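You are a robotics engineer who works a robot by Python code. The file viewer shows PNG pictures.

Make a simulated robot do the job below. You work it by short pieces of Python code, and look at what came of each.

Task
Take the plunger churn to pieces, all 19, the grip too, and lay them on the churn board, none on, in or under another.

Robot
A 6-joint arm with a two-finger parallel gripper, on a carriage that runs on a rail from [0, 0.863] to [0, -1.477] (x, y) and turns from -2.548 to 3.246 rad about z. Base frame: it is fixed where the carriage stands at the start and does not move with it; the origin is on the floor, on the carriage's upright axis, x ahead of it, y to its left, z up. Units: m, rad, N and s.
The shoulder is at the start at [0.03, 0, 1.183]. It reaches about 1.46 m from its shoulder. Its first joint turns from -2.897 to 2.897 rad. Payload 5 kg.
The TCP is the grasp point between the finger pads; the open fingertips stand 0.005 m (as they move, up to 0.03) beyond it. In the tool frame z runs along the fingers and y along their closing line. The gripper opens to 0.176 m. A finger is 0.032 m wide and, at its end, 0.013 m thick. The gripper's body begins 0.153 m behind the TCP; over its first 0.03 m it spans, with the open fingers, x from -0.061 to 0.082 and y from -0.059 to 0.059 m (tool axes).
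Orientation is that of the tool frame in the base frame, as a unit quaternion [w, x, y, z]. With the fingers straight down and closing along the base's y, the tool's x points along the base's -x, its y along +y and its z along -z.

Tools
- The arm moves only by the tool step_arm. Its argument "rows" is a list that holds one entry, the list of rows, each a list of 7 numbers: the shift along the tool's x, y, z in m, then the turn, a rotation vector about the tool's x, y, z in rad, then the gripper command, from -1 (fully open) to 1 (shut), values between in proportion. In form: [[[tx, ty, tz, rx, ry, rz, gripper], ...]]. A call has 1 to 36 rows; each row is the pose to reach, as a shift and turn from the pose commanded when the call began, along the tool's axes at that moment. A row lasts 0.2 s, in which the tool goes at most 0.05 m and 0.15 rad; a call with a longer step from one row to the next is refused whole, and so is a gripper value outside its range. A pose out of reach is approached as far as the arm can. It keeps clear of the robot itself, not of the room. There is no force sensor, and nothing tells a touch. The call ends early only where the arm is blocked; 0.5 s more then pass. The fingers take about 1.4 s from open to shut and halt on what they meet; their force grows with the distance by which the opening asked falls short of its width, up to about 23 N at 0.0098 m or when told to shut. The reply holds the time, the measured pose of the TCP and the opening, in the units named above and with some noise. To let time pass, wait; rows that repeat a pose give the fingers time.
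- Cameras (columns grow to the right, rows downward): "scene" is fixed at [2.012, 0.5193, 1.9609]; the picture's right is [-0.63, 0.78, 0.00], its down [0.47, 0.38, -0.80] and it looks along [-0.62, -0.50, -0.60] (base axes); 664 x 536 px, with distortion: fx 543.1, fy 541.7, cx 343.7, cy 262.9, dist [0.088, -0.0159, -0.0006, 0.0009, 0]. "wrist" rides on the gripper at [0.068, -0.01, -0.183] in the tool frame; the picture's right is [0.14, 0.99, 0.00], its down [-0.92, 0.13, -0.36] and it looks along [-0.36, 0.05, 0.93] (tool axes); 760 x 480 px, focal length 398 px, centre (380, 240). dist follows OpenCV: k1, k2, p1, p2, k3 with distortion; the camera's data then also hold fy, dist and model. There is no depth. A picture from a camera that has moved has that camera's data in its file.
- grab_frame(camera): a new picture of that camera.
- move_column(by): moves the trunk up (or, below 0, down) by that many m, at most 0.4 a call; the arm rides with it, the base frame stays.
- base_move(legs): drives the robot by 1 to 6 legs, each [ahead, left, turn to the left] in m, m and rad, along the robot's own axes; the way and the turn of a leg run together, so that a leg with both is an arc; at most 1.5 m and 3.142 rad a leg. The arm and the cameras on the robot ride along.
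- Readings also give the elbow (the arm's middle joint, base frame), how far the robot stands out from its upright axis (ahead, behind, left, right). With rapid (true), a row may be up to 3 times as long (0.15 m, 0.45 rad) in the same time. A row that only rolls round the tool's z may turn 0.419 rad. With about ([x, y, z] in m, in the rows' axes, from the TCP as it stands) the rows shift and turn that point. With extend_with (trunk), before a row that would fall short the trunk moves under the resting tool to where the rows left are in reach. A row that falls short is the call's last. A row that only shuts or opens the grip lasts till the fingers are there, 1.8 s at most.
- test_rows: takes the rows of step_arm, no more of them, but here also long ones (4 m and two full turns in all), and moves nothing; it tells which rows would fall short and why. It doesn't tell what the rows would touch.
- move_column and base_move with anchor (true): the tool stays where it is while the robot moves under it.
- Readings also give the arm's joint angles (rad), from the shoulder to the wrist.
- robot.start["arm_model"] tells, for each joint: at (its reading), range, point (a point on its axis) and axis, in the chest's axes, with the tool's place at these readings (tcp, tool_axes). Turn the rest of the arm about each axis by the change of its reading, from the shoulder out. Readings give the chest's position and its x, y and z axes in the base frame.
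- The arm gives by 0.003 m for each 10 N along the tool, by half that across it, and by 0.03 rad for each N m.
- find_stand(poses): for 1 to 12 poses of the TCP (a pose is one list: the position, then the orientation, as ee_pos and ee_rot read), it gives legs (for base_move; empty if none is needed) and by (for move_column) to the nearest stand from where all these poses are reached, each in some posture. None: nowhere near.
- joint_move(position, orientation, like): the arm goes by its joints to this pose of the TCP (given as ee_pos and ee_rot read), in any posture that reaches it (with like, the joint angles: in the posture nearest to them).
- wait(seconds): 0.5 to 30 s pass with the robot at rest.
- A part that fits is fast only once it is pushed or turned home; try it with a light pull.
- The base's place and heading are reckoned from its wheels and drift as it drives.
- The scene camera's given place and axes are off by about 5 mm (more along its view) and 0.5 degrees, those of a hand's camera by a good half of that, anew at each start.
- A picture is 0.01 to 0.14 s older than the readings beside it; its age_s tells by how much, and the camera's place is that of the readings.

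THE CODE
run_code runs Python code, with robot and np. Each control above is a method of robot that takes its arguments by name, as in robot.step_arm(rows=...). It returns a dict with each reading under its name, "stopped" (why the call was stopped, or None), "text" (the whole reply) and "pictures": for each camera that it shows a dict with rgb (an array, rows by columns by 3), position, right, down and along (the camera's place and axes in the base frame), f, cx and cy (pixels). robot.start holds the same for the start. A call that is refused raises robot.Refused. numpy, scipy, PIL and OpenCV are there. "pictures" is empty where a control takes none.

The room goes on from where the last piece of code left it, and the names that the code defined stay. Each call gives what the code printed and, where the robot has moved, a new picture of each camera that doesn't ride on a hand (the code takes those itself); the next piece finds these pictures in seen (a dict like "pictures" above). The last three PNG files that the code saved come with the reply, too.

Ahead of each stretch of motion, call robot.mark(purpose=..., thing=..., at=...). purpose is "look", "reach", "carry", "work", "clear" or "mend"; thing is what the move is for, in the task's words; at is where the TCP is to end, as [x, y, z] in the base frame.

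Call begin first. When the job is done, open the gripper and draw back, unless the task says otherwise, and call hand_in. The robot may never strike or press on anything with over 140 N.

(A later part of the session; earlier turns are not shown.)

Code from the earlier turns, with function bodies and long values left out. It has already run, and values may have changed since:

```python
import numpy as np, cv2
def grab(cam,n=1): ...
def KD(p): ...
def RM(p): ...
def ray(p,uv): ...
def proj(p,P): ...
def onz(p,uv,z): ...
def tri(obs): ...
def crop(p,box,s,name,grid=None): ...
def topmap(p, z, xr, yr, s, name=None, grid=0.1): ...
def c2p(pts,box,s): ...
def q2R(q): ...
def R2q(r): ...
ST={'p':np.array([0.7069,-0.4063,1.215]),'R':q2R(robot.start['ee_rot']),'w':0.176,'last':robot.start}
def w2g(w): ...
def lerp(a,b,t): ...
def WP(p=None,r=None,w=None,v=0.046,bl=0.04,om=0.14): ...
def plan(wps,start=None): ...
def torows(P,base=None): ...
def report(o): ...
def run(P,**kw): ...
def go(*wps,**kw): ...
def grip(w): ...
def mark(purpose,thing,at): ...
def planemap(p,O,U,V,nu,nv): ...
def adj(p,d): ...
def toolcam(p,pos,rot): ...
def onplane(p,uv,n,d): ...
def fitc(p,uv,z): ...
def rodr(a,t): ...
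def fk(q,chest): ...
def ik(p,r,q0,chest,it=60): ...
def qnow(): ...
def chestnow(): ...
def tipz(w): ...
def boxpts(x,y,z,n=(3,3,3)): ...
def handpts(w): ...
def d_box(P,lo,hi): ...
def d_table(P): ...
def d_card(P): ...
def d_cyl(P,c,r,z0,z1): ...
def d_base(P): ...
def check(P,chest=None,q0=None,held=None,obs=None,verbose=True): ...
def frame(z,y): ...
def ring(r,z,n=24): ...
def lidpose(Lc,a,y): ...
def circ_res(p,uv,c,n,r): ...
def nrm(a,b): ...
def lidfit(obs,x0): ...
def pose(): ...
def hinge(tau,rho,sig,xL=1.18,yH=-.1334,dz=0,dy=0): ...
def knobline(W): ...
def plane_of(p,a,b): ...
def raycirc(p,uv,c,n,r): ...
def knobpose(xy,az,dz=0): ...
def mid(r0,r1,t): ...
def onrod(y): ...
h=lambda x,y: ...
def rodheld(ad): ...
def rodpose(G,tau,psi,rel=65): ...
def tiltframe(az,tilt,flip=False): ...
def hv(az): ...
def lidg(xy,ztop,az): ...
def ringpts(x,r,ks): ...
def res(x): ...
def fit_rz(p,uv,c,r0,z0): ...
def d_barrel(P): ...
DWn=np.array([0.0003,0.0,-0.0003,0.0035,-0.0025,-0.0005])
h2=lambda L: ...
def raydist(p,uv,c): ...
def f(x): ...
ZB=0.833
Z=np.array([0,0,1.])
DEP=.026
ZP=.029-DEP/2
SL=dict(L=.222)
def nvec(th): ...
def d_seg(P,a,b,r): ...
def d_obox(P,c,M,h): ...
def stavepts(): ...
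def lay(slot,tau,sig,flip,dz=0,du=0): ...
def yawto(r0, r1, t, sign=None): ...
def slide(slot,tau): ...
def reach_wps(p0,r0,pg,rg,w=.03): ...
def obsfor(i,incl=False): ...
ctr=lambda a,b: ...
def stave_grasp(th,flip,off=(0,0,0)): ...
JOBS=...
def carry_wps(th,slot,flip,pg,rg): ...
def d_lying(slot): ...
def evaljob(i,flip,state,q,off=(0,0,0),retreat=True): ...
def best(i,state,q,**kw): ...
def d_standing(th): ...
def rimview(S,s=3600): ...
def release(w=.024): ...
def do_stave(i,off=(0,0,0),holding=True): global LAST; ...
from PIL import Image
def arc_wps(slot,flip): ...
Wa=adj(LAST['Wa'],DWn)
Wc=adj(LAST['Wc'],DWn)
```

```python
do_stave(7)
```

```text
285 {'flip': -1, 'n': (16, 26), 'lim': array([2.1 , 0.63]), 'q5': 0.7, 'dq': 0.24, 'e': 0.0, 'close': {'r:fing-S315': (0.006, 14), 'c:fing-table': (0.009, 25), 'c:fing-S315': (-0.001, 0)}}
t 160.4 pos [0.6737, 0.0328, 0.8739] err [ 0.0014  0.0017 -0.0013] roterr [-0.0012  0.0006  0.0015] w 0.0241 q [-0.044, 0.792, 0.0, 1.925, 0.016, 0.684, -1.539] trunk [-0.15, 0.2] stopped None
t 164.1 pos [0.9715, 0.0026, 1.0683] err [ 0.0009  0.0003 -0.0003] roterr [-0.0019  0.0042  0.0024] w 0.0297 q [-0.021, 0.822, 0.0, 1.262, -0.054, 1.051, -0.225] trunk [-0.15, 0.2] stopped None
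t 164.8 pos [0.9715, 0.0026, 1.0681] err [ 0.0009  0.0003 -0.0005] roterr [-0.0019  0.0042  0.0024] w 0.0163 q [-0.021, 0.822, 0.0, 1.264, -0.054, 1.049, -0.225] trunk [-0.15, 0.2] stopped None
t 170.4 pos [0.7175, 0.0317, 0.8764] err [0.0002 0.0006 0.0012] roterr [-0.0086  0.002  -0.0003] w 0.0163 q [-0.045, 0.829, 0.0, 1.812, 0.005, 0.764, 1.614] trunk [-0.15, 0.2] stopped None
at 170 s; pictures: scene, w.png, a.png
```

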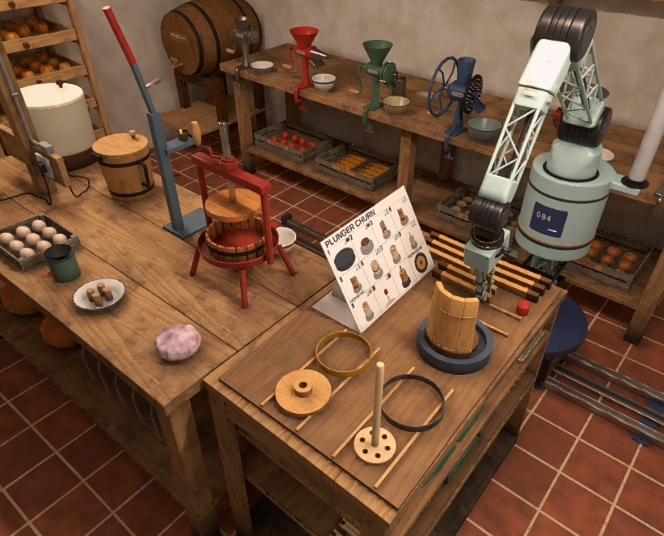

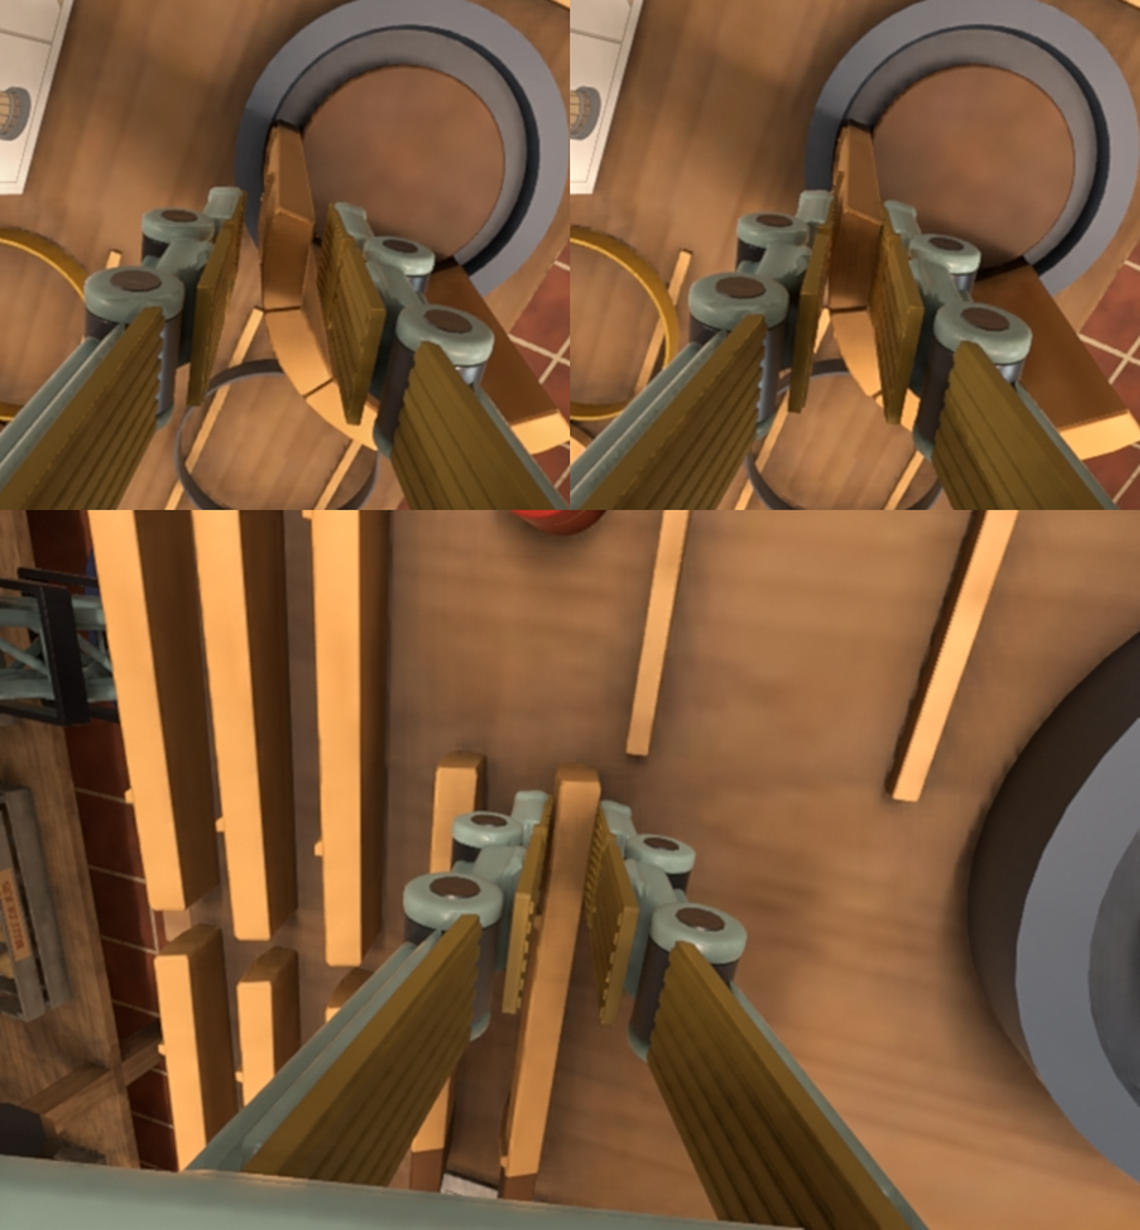

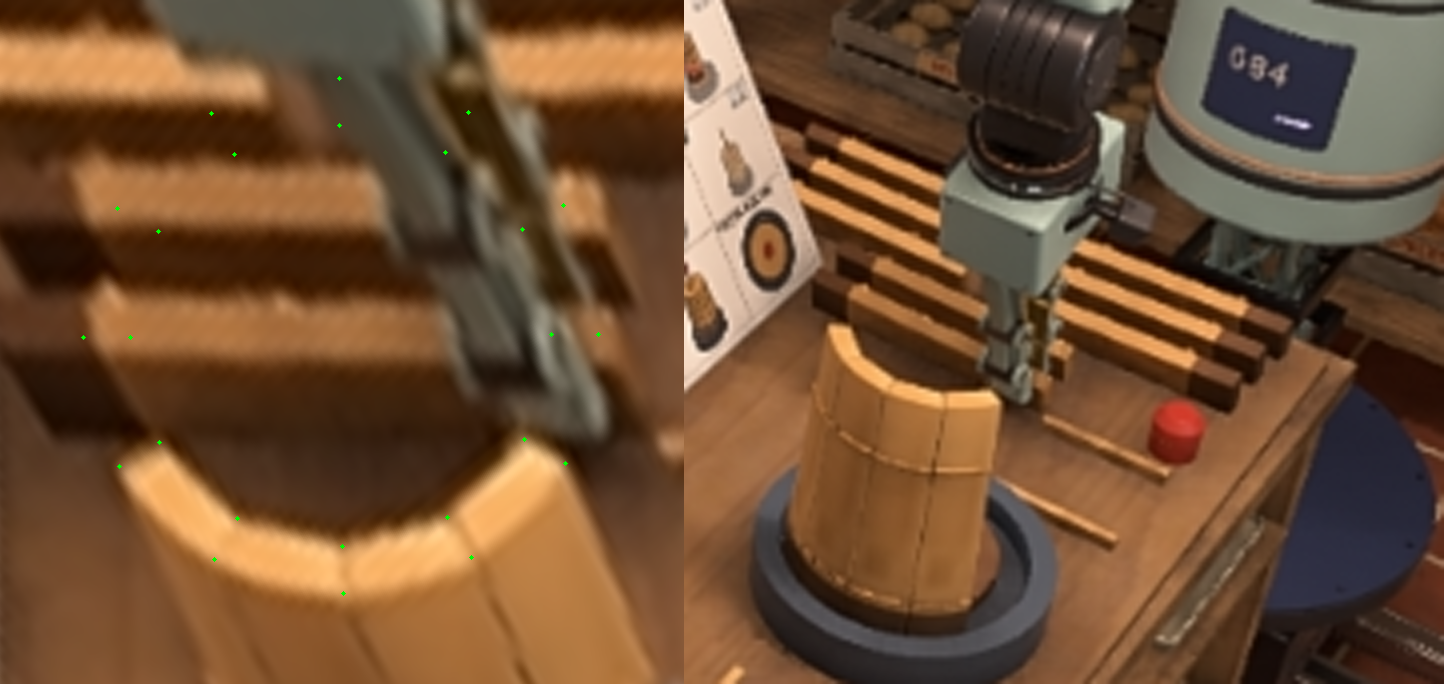

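```python
import itertools
def seq(order_jobs, i0=8):
    st=(ST['p'],ST['R'],.024); q=qnow()
    for i in range(i0,12):
        for fl in (1,-1):
            r=evaljob(i,fl,st,q)
            print('  ',JOBS[i][0],{k:v for k,v in r.items() if k in('flip','n','lim','q5','dq','e','close')})
        r=best(i,st,q); st=r['end']; q=r['q']
seq(None)
```

```text
45 {'flip': 1, 'n': (14, 30), 'lim': array([2.13, 1.39]), 'q5': 0.76, 'dq': 0.17, 'e': 0.0, 'close': {'r:fing-S15': (0.006, 12), 'c:fing-table': (0.009, 29), 'c:fing-L285': (0.01, 27), 'c:fing-S15': (-0.001, 0), 'h:held-table': (0.008, 17)}}
   45 {'flip': -1, 'n': (22, 30), 'lim': array([ 2.13, -1.01]), 'q5': 0.76, 'dq': 0.17, 'e': 0.0, 'close': {'r:fing-S15': (0.006, 20), 'c:fing-table': (0.009, 29), 'c:fing-L285': (0.01, 27), 'c:fing-S15': (-0.001, 0), 'h:held-table': (0.008, 17)}}
45 {'flip': 1, 'n': (14, 30), 'lim': array([2.13, 1.39]), 'q5': 0.76, 'dq': 0.17, 'e': 0.0, 'close': {'r:fing-S15': (0.006, 12), 'c:fing-table': (0.009, 29), 'c:fing-L285': (0.01, 27), 'c:fing-S15': (-0.001, 0), 'h:held-table': (0.008, 17)}}
   315 {'flip': 1, 'n': (22, 30), 'lim': array([ 2.16, -0.89]), 'q5': 0.84, 'dq': 0.21, 'e': 0.0, 'close': {'r:fing-S345': (0.006, 20), 'c:fing-table': (0.009, 29), 'c:fing-base': (0.007, 29), 'c:fing-L45': (0.01, 27), 'c:fing-S345': (-0.001, 0)}}
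   315 {'flip': -1, 'n': (14, 30), 'lim': array([2.16, 0.75]), 'q5': 0.84, 'dq': 0.21, 'e': 0.0, 'close': {'r:fing-S345': (0.006, 12), 'c:fing-table': (0.009, 29), 'c:fing-base': (0.007, 29), 'c:fing-L45': (0.01, 27), 'c:fing-S345': (-0.001, 0)}}
315 {'flip': -1, 'n': (14, 30), 'lim': array([2.16, 0.75]), 'q5': 0.84, 'dq': 0.21, 'e': 0.0, 'close': {'r:fing-S345': (0.006, 12), 'c:fing-table': (0.009, 29), 'c:fing-base': (0.007, 29), 'c:fing-L45': (0.01, 27), 'c:fing-S345': (-0.001, 0)}}
   15 {'flip': 1, 'n': (13, 22), 'lim': array([2.38, 1.4 ]), 'q5': 0.13, 'dq': 0.37, 'e': 0.0, 'close': {'r:fing-S345': (0.006, 11), 'c:fing-table': (0.009, 21), 'c:fing-S345': (-0.001, 0), 'h:held-table': (0.005, 9), 'h:held-S345': (-0.008, 0)}}
   15 {'flip': -1, 'n': (26, 22), 'lim': array([ 2.38, -1.52]), 'q5': 0.13, 'dq': 0.37, 'e': 0.0, 'close': {'r:fing-S345': (0.006, 24), 'c:fing-table': (0.009, 21), 'c:fing-S345': (-0.001, 0), 'h:held-table': (0.005, 9), 'h:held-S345': (-0.008, 0)}}
15 {'flip': 1, 'n': (13, 22), 'lim': array([2.38, 1.4 ]), 'q5': 0.13, 'dq': 0.37, 'e': 0.0, 'close': {'r:fing-S345': (0.006, 11), 'c:fing-table': (0.009, 21), 'c:fing-S345': (-0.001, 0), 'h:held-table': (0.005, 9), 'h:held-S345': (-0.008, 0)}}
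   345 {'flip': 1, 'n': (19, 26), 'lim': array([2.24, 1.12]), 'q5': 0.15, 'dq': 0.44, 'e': 0.0, 'close': {'c:fing-table': (0.009, 25), 'c:fing-L15': (0.01, 23), 'h:held-L15': (0.01, 10)}}
   345 {'flip': -1, 'n': (16, 26), 'lim': array([ 2.24, -0.89]), 'q5': 0.15, 'dq': 0.44, 'e': 0.0, 'close': {'c:fing-table': (0.009, 25), 'c:fing-L15': (0.01, 23), 'h:held-L15': (0.01, 10)}}
345 {'flip': 1, 'n': (19, 26), 'lim': array([2.24, 1.12]), 'q5': 0.15, 'dq': 0.44, 'e': 0.0, 'close': {'c:fing-table': (0.009, 25), 'c:fing-L15': (0.01, 23), 'h:held-L15': (0.01, 10)}}
at 170 s; pictures: none, as the robot has not moved
```

```python
JOBS[8]=(45,((0.7522,0.044),(0,1),(1,0))); JOBS[9]=(315,((0.7962,0.044),(0,1),(1,0)))
W285=LAST['Wa']; W285c=LAST['Wc']
do_stave(8)
```

```text
45 {'flip': 1, 'n': (14, 30), 'lim': array([2.13, 1.39]), 'q5': 0.76, 'dq': 0.17, 'e': 0.0, 'close': {'r:fing-S15': (0.006, 12), 'c:fing-table': (0.009, 29), 'c:fing-L285': (0.009, 27), 'c:fing-S15': (-0.001, 0), 'h:held-table': (0.008, 17)}}
t 171.2 pos [0.7178, 0.0311, 0.8748] err [ 0.0005  0.     -0.0004] roterr [ 0.0012  0.0006 -0.0016] w 0.024 q [-0.04, 0.831, 0.0, 1.813, 0.019, 0.761, 1.597] trunk [-0.15, 0.2] stopped None
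t 174.5 pos [0.9988, 0.1106, 1.07] err [ 0.     -0.0005  0.0014] roterr [-0.0023 -0.0014 -0.0011] w 0.0301 q [-0.105, 0.862, 0.0, 1.173, 0.033, 1.072, 0.866] trunk [-0.15, 0.2] stopped None
t 175.2 pos [0.9986, 0.1102, 1.0682] err [-0.0002 -0.0009 -0.0004] roterr [-0.0023 -0.0014 -0.0011] w 0.0157 q [-0.105, 0.862, 0.0, 1.175, 0.033, 1.068, 0.866] trunk [-0.15, 0.2] stopped None
t 181.7 pos [0.7626, 0.0316, 0.8741] err [ 0.0011  0.0005 -0.0011] roterr [-0.0023 -0.0008  0.0045] w 0.0001 q [-0.038, 0.871, 0.0, 1.696, 0.012, 0.836, -1.543] trunk [-0.15, 0.2] stopped None
at 182 s; pictures: scene, w.png, a.png
```

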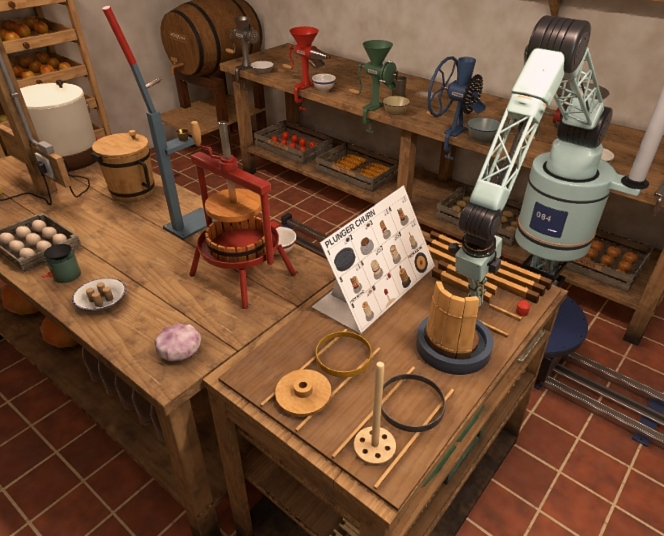

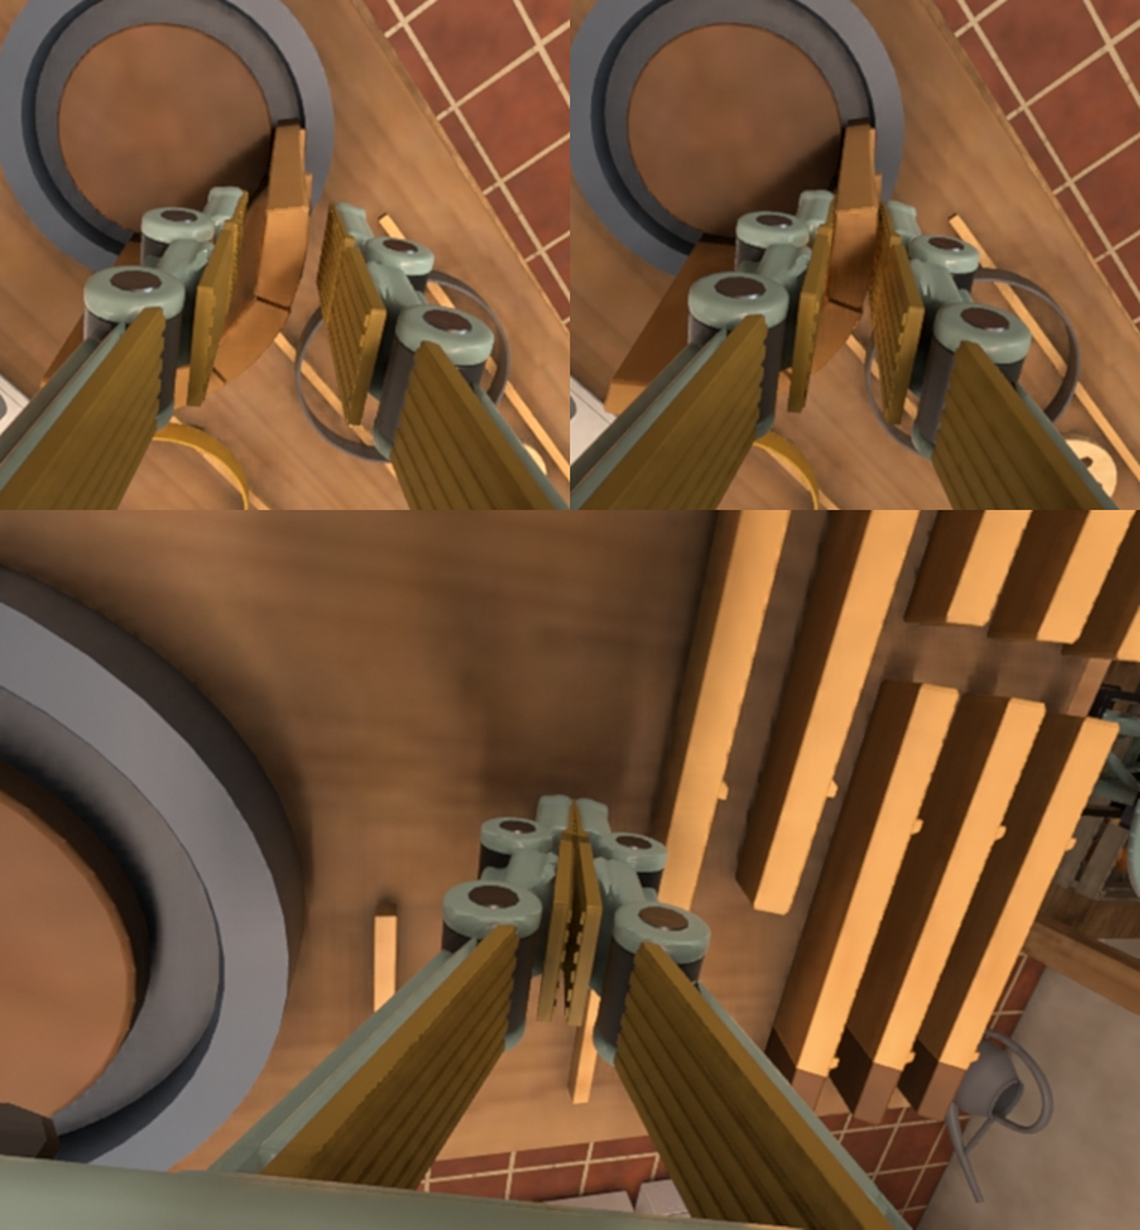

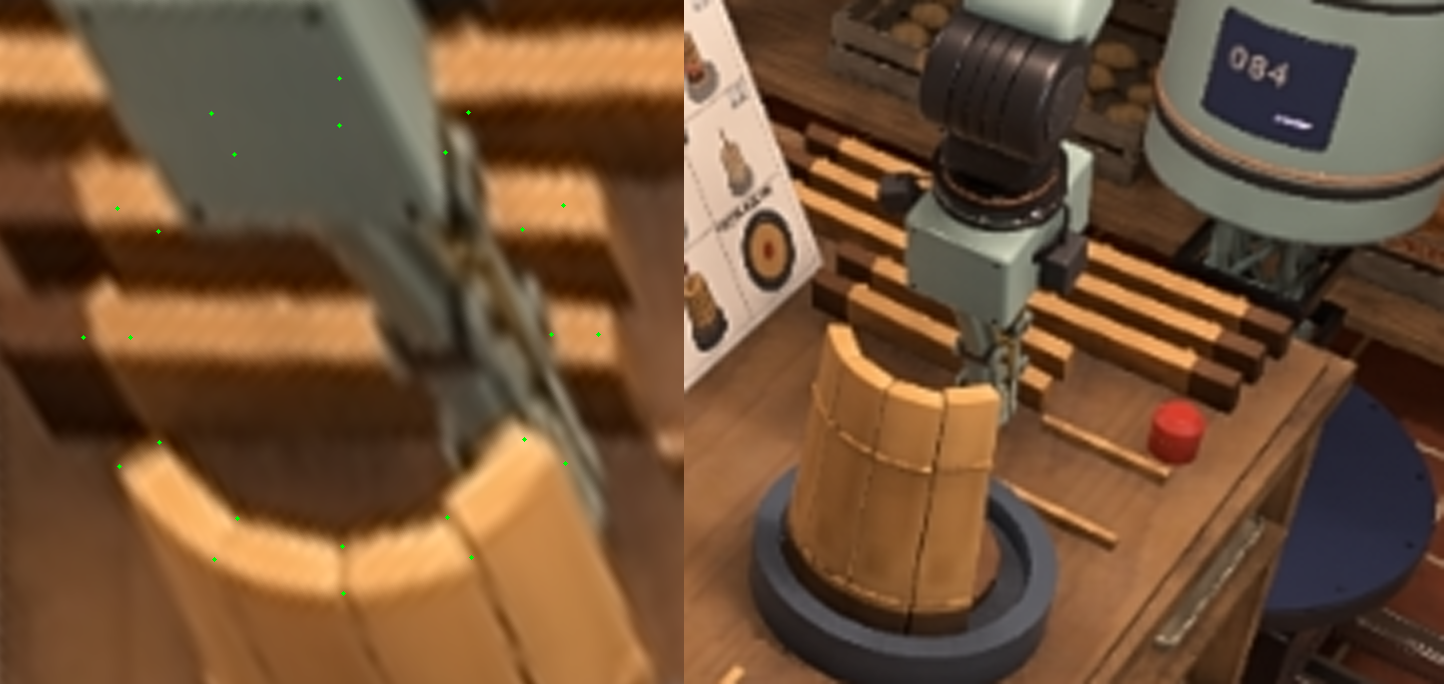

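```python
S1=grab('scene',24); W1=grab('wrist',4); W45a,W45b=LAST['Wa'],LAST['Wb']
crop(S1,(405,270,505,380),11,'a.png',10)
crop(W45b,(240,60,460,300),5,'w.png',20)
crop(W1,(0,0,380,480),3,'b.png',20)
```

```text
at 182 s; pictures: a.png, w.png, b.png
```

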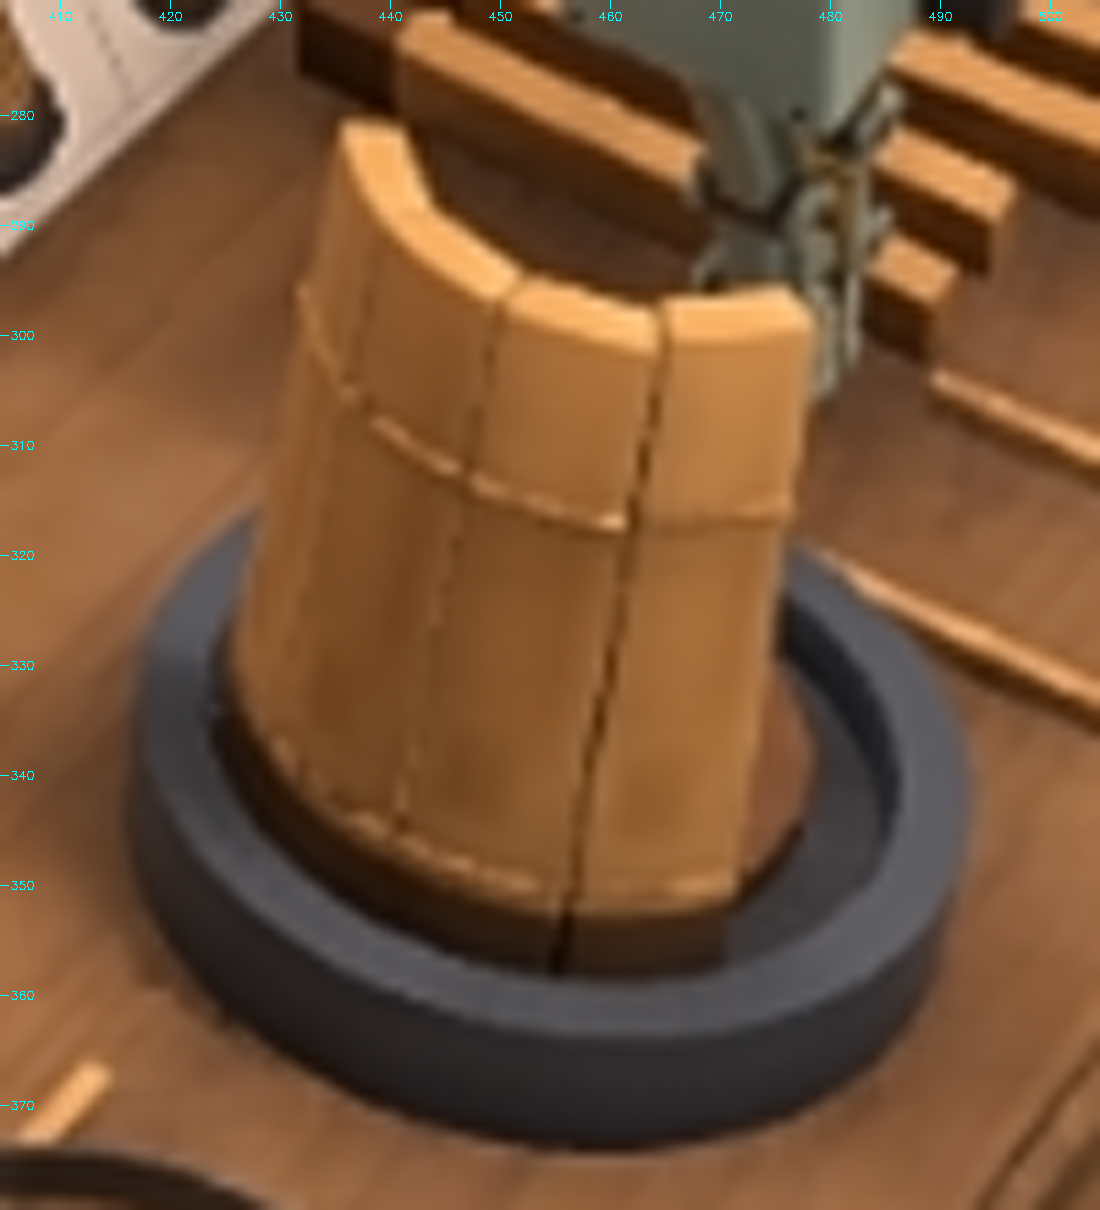

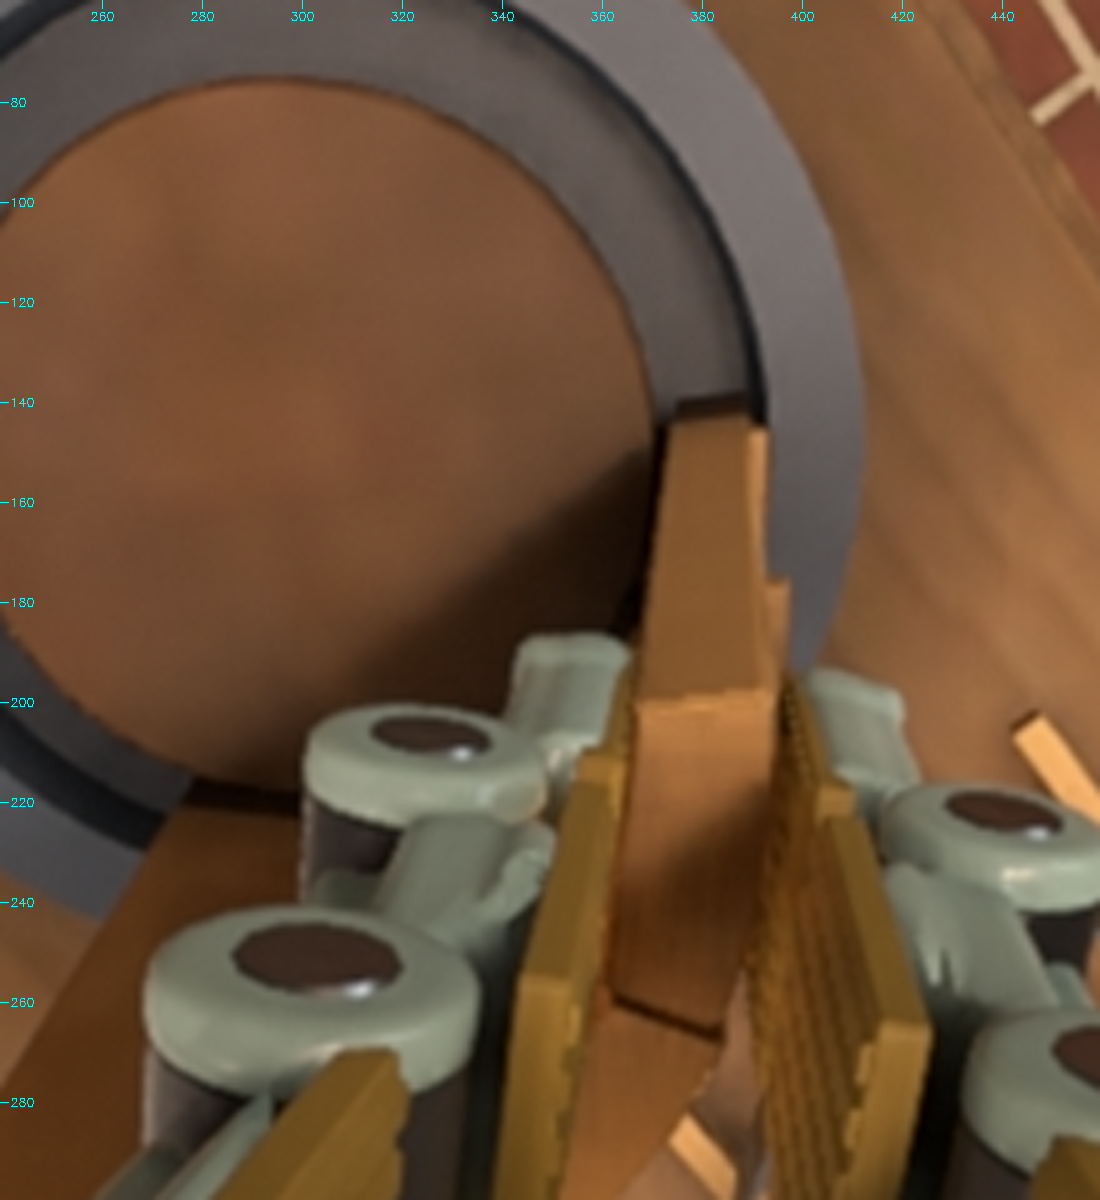

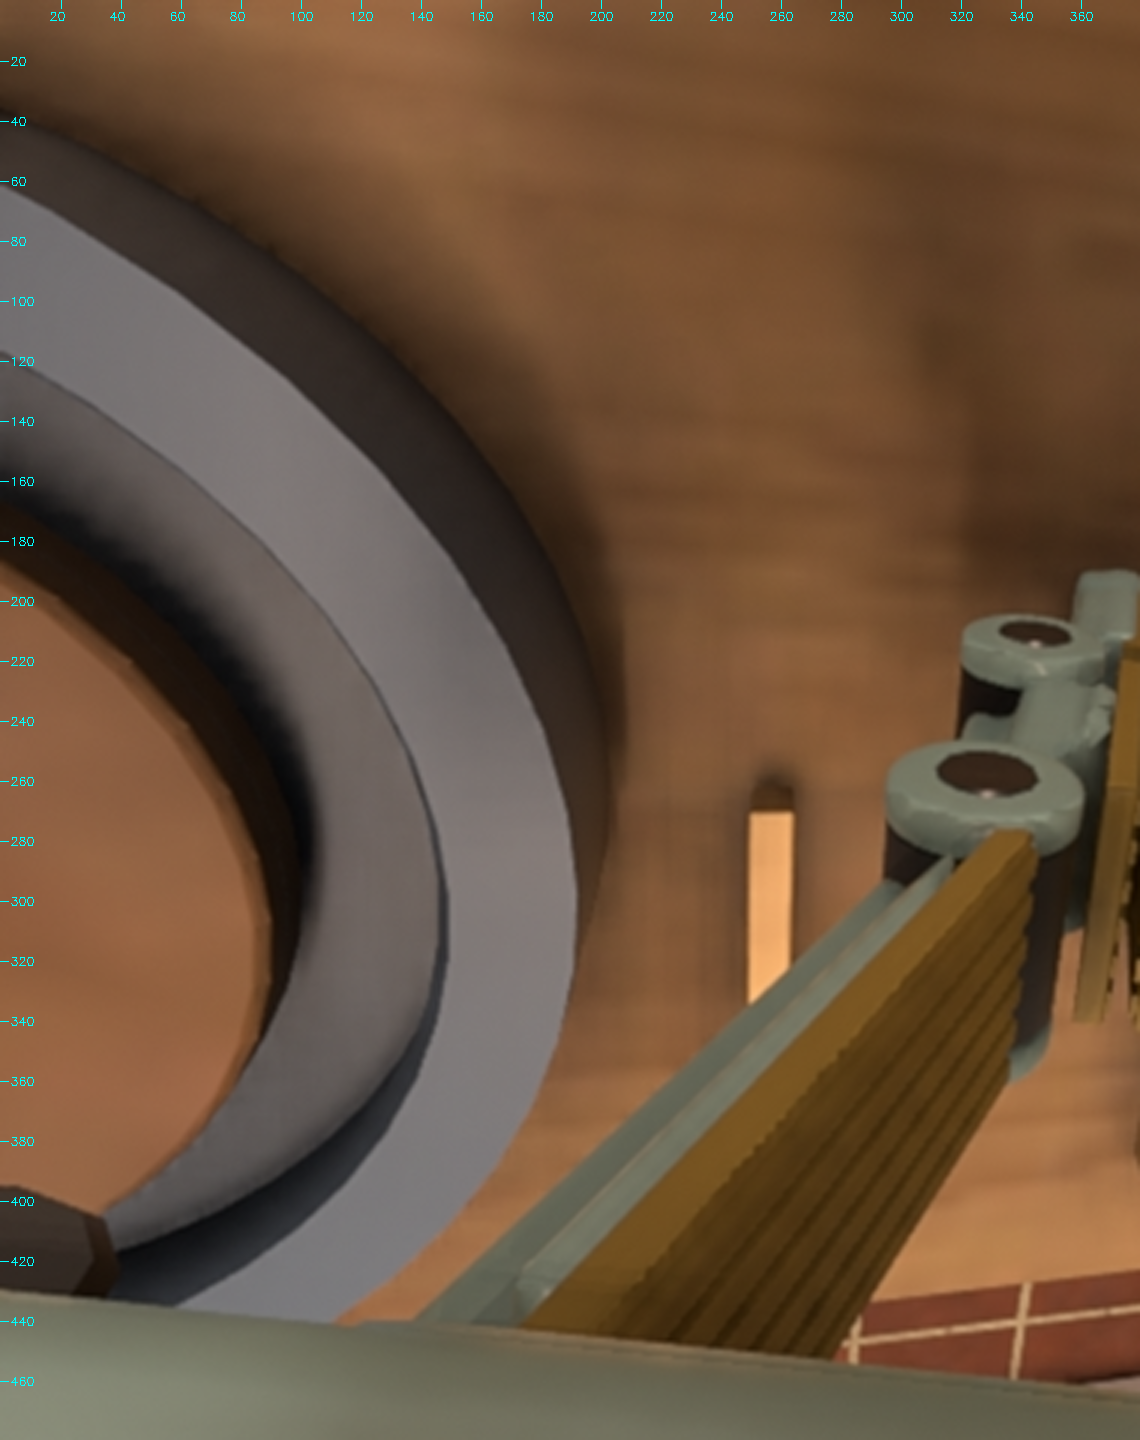

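```python
def take(i,flip,off=(0,0,0),w=.03,purpose='reach'):
    global LAST
    th,slot=JOBS[i];pg,rg=stave_grasp(th,flip,np.array(off));O=obsfor(i)
    P1=plan(reach_wps(ST['p'],ST['R'],pg,rg,w=w));Q1,m1,e1=check(P1,obs=O)
    assert e1<1e-3
    mark(purpose,'a stave',pg);o=run(P1);Wa=grab('wrist',2);LAST=dict(Wa=Wa,pg=pg,rg=rg,i=i,flip=flip)
    if o['ee_pos'][2]-ST['p'][2]>.0028: crop(Wa,(0,0,760,480),2,'w.png',40); raise RuntimeError('finger landed on something')
    o=grip(0);LAST['Wb']=grab('wrist',2)
    if not .013<o['width']<.019: crop(LAST['Wb'],(0,0,760,480),2,'w.png',40); raise RuntimeError('odd width')
    mark('work','a stave',pg+Z*.03);o=run(plan([WP(pg+Z*.03,w=0,v=.009)]))
    LAST['Wl']=grab('wrist',2)
    Image.fromarray(np.hstack([LAST[k]['rgb'][40:400,220:520] for k in('Wa','Wb','Wl')])).resize((1620,648),Image.BICUBIC).save('w.png')
    S=grab('scene',12);LAST['S']=S;crop(S,(405,250,505,380),8,'a.png',10)
    return o
take(8,1,off=(-.001,-.0005,0),w=.034,purpose='mend');
```

```text
rows 22 ikerr 0.0000 min elbow 1.15 limit margin [2.76 1.19 0.87 2.73 0.87 1.46] max dq [0.01 0.04 0.08 0.02 0.05 0.16] min|q5| 0.84 qend [-0.1   0.86  1.18  0.03  1.07  0.86]
  close: {'fing-table': (0.027, 0), 'fing-sl': (0.032, 0), 'fing-L285': (0.02, 0), 'fing-S315': (0.039, 21), 'fing-S15': (0.009, 20), 'fing-S345': (0.025, 21)}
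t 186.5 pos [0.9981, 0.1105, 1.0677] err [ 0.0003 -0.0001 -0.0009] roterr [-0.0001  0.0042  0.0016] w 0.0343 q [-0.103, 0.864, 0.0, 1.171, 0.035, 1.075, 0.862] trunk [-0.15, 0.2] stopped None
t 187.2 pos [0.9981, 0.1105, 1.0679] err [ 0.0003 -0.0001 -0.0007] roterr [-0.0001  0.0042  0.0016] w 0.0162 q [-0.103, 0.864, 0.0, 1.171, 0.035, 1.073, 0.862] trunk [-0.15, 0.2] stopped None
t 188.8 pos [0.9988, 0.1112, 1.0975] err [ 0.001   0.0006 -0.0011] roterr [-0.0001  0.0042  0.0016] w 0.0157 q [-0.103, 0.846, 0.0, 1.141, 0.035, 1.121, 0.864] trunk [-0.15, 0.2] stopped None
at 189 s; pictures: scene, w.png, a.png
```

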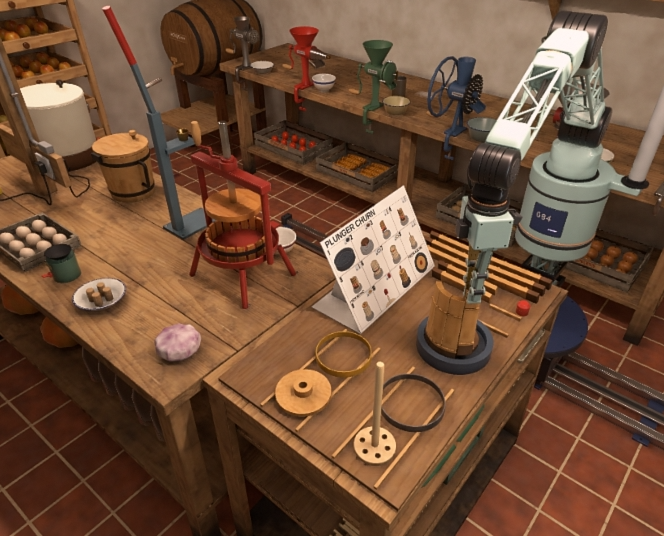

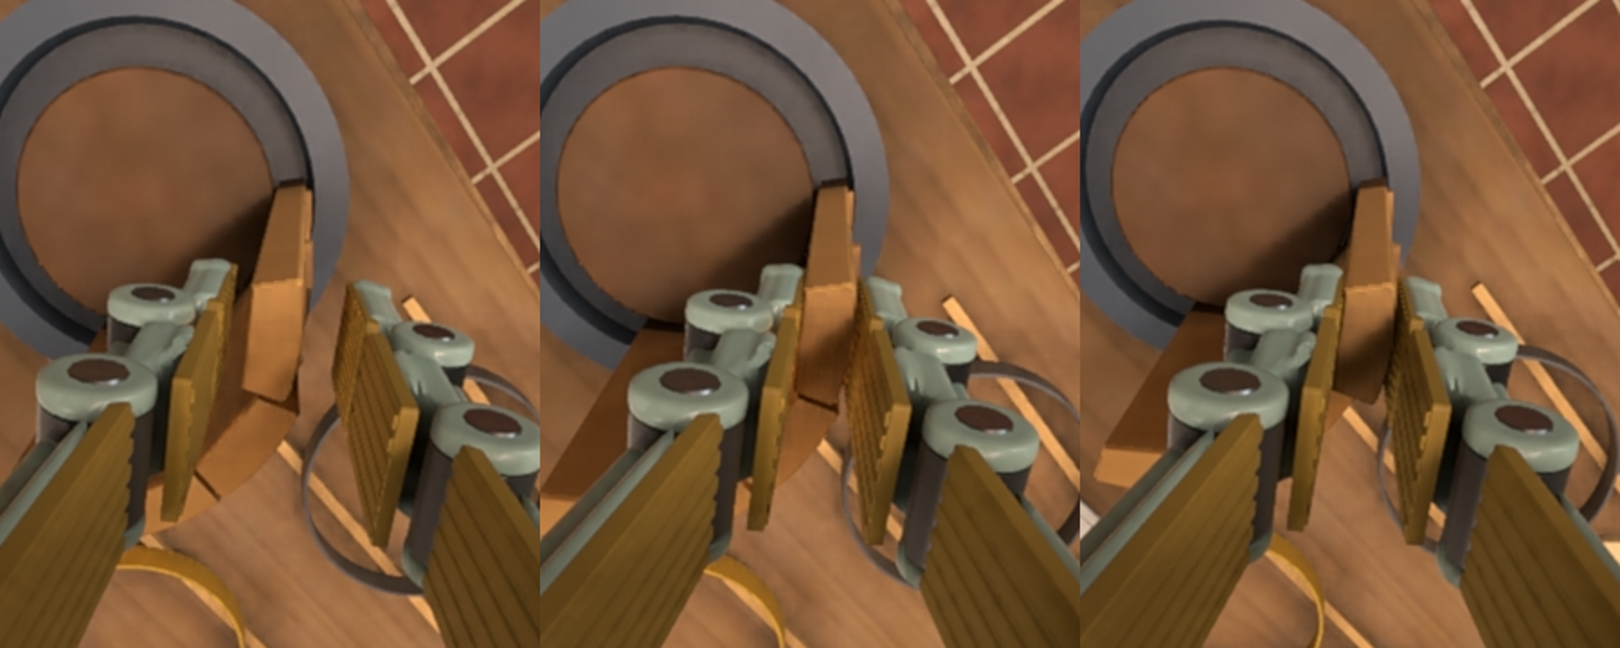

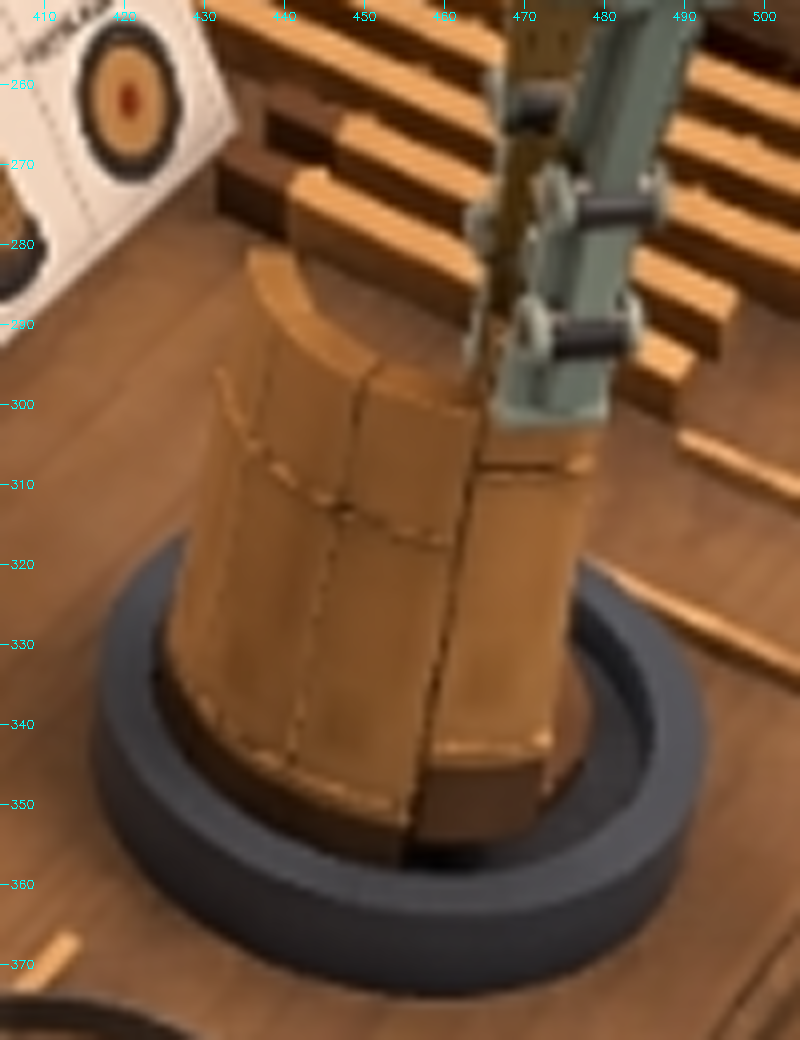

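```python
def put(wps=None):
    i,flip,pg,rg=[LAST[k] for k in('i','flip','pg','rg')];th,slot=JOBS[i]
    P2=[(p,r,0) for p,r,w in plan((wps or carry_wps(th,slot,flip,pg,rg)[1:])+arc_wps(slot,flip),(ST['p'],ST['R'],.016))]
    Q,m,e=check([(p,r,.016) for p,r,w in P2],obs=obsfor(i));assert e<1e-3
    mark('carry','a stave',P2[-1][0]);run(P2)
    Wc=grab('wrist',2);S=grab('scene',8);LAST.update(Wc=Wc,S=S)
    crop(Wc,(0,0,760,480),1.5,'w.png')
    a=rimview(S);b_=cv2.resize(S['rgb'][220:391,380:570],None,fx=4,fy=4,interpolation=cv2.INTER_CUBIC)
    hh=min(a.shape[0],b_.shape[0]);Image.fromarray(np.hstack([a[:hh],b_[:hh]])).save('a.png')
put()
```

```text
rows 28 ikerr 0.0000 min elbow 1.14 limit margin [2.66 1.19 0.69 2.13 0.87 1.46] max dq [0.04 0.05 0.1  0.17 0.04 0.17] min|q5| 0.83 qend [-0.04  0.87  1.7   0.01  0.83 -1.54]
  close: {'fing-table': (0.009, 27), 'fing-sl': (0.021, 27), 'fing-L285': (0.009, 25), 'fing-S15': (0.02, 0), 'fing-S345': (0.031, 0)}
t 194.8 pos [0.7628, 0.0317, 0.8779] err [0.0013 0.0006 0.0027] roterr [-0.0066  0.0064  0.0037] w 0.0157 q [-0.04, 0.873, 0.0, 1.691, 0.007, 0.848, -1.538] trunk [-0.15, 0.2] stopped None
at 195 s; pictures: scene, w.png, a.png
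```

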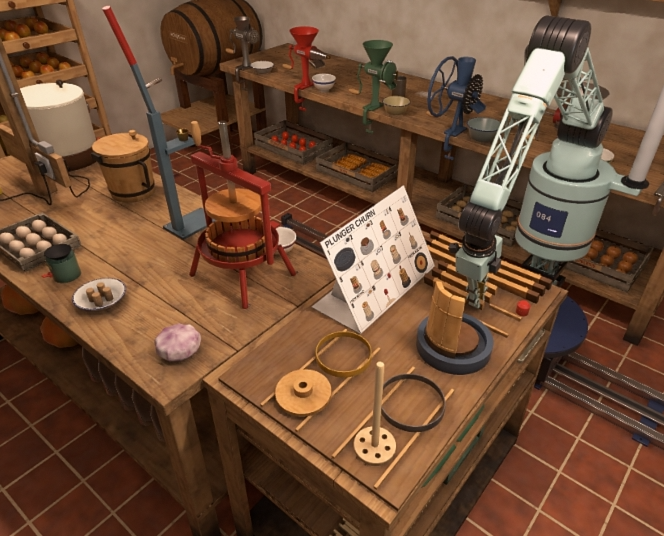

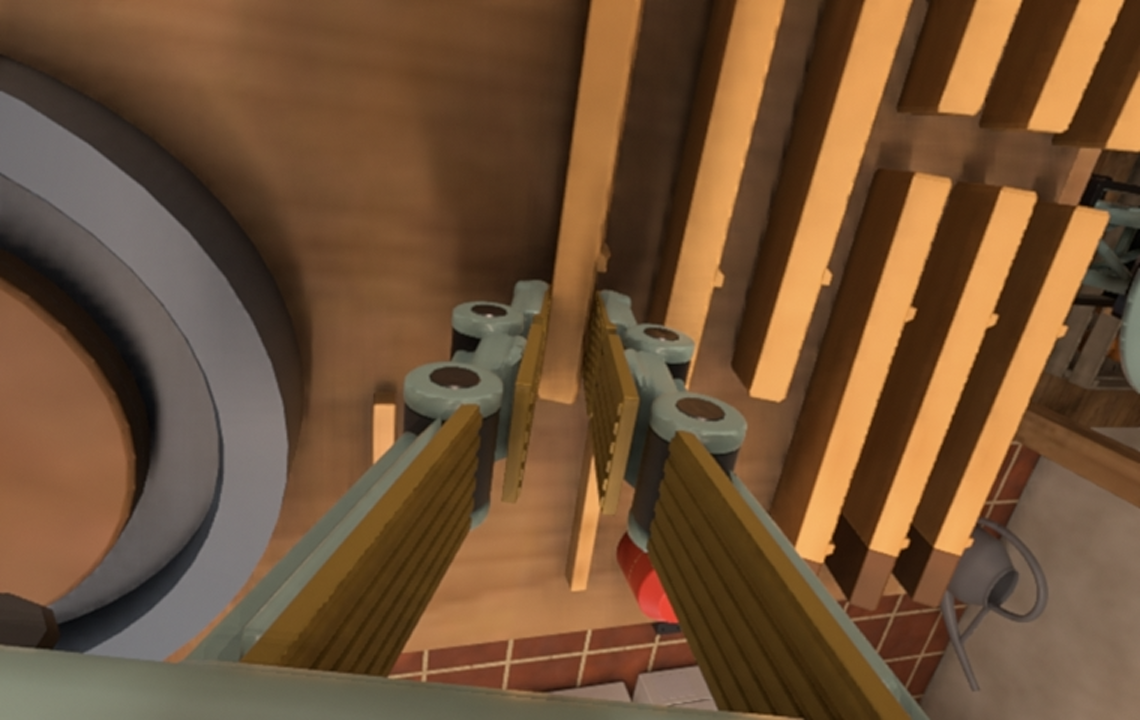

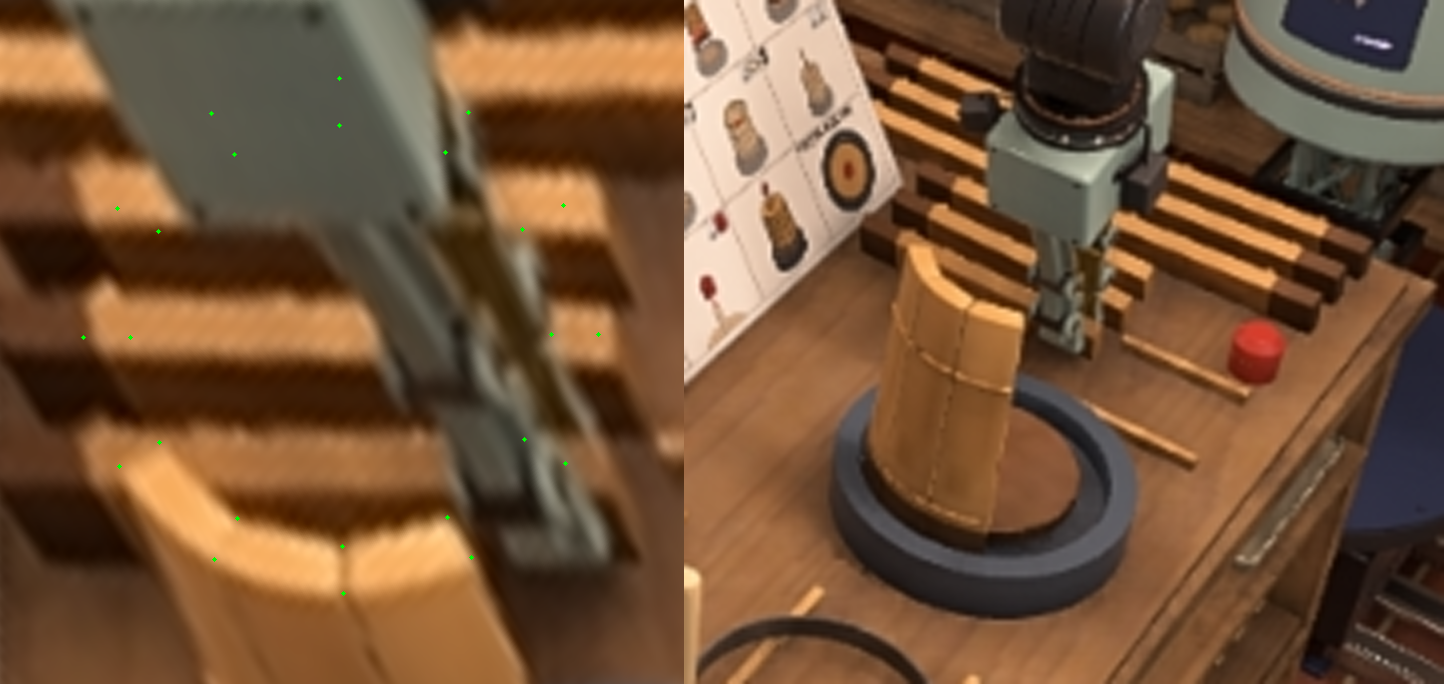

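```python
W45c=LAST['Wc']
release(); take(9,-1);
```

```text
t 195.6 pos [0.7624, 0.0314, 0.8739] err [ 0.0009  0.0003 -0.0013] roterr [ 0.0002 -0.0008  0.0014] w 0.0239 q [-0.038, 0.871, 0.0, 1.698, 0.014, 0.834, -1.545] trunk [-0.15, 0.2] stopped None
rows 14 ikerr 0.0000 min elbow 1.16 limit margin [2.82 1.19 0.87 2.82 0.87 1.46] max dq [0.   0.06 0.11 0.01 0.05 0.12] min|q5| 0.83 qend [-0.03  0.85  1.19 -0.04  1.07 -0.74]
  close: {'fing-table': (0.023, 0), 'fing-sl': (0.031, 0), 'fing-L285': (0.009, 0), 'fing-L45': (0.002, 0), 'fing-S15': (0.024, 13), 'fing-S345': (0.006, 12)}
t 198.9 pos [1.0005, 0.0201, 1.0674] err [ 0.0009  0.0008 -0.0012] roterr [ 0.0021 -0.0011 -0.0037] w 0.0299 q [-0.033, 0.857, 0.0, 1.185, -0.038, 1.068, -0.742] trunk [-0.15, 0.2] stopped None
t 199.6 pos [1.0006, 0.0202, 1.0671] err [ 0.001   0.0009 -0.0015] roterr [-0.0005 -0.0001 -0.0038] w 0.0154 q [-0.033, 0.857, 0.0, 1.185, -0.04, 1.068, -0.742] trunk [-0.15, 0.2] stopped None
t 201.1 pos [0.9999, 0.0193, 1.0968] err [ 0.0003 -0.     -0.0018] roterr [-0.0003  0.0044 -0.0012] w 0.0154 q [-0.031, 0.838, 0.0, 1.161, -0.038, 1.114, -0.745] trunk [-0.15, 0.2] stopped None
at 201 s; pictures: scene, w.png, a.png
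```

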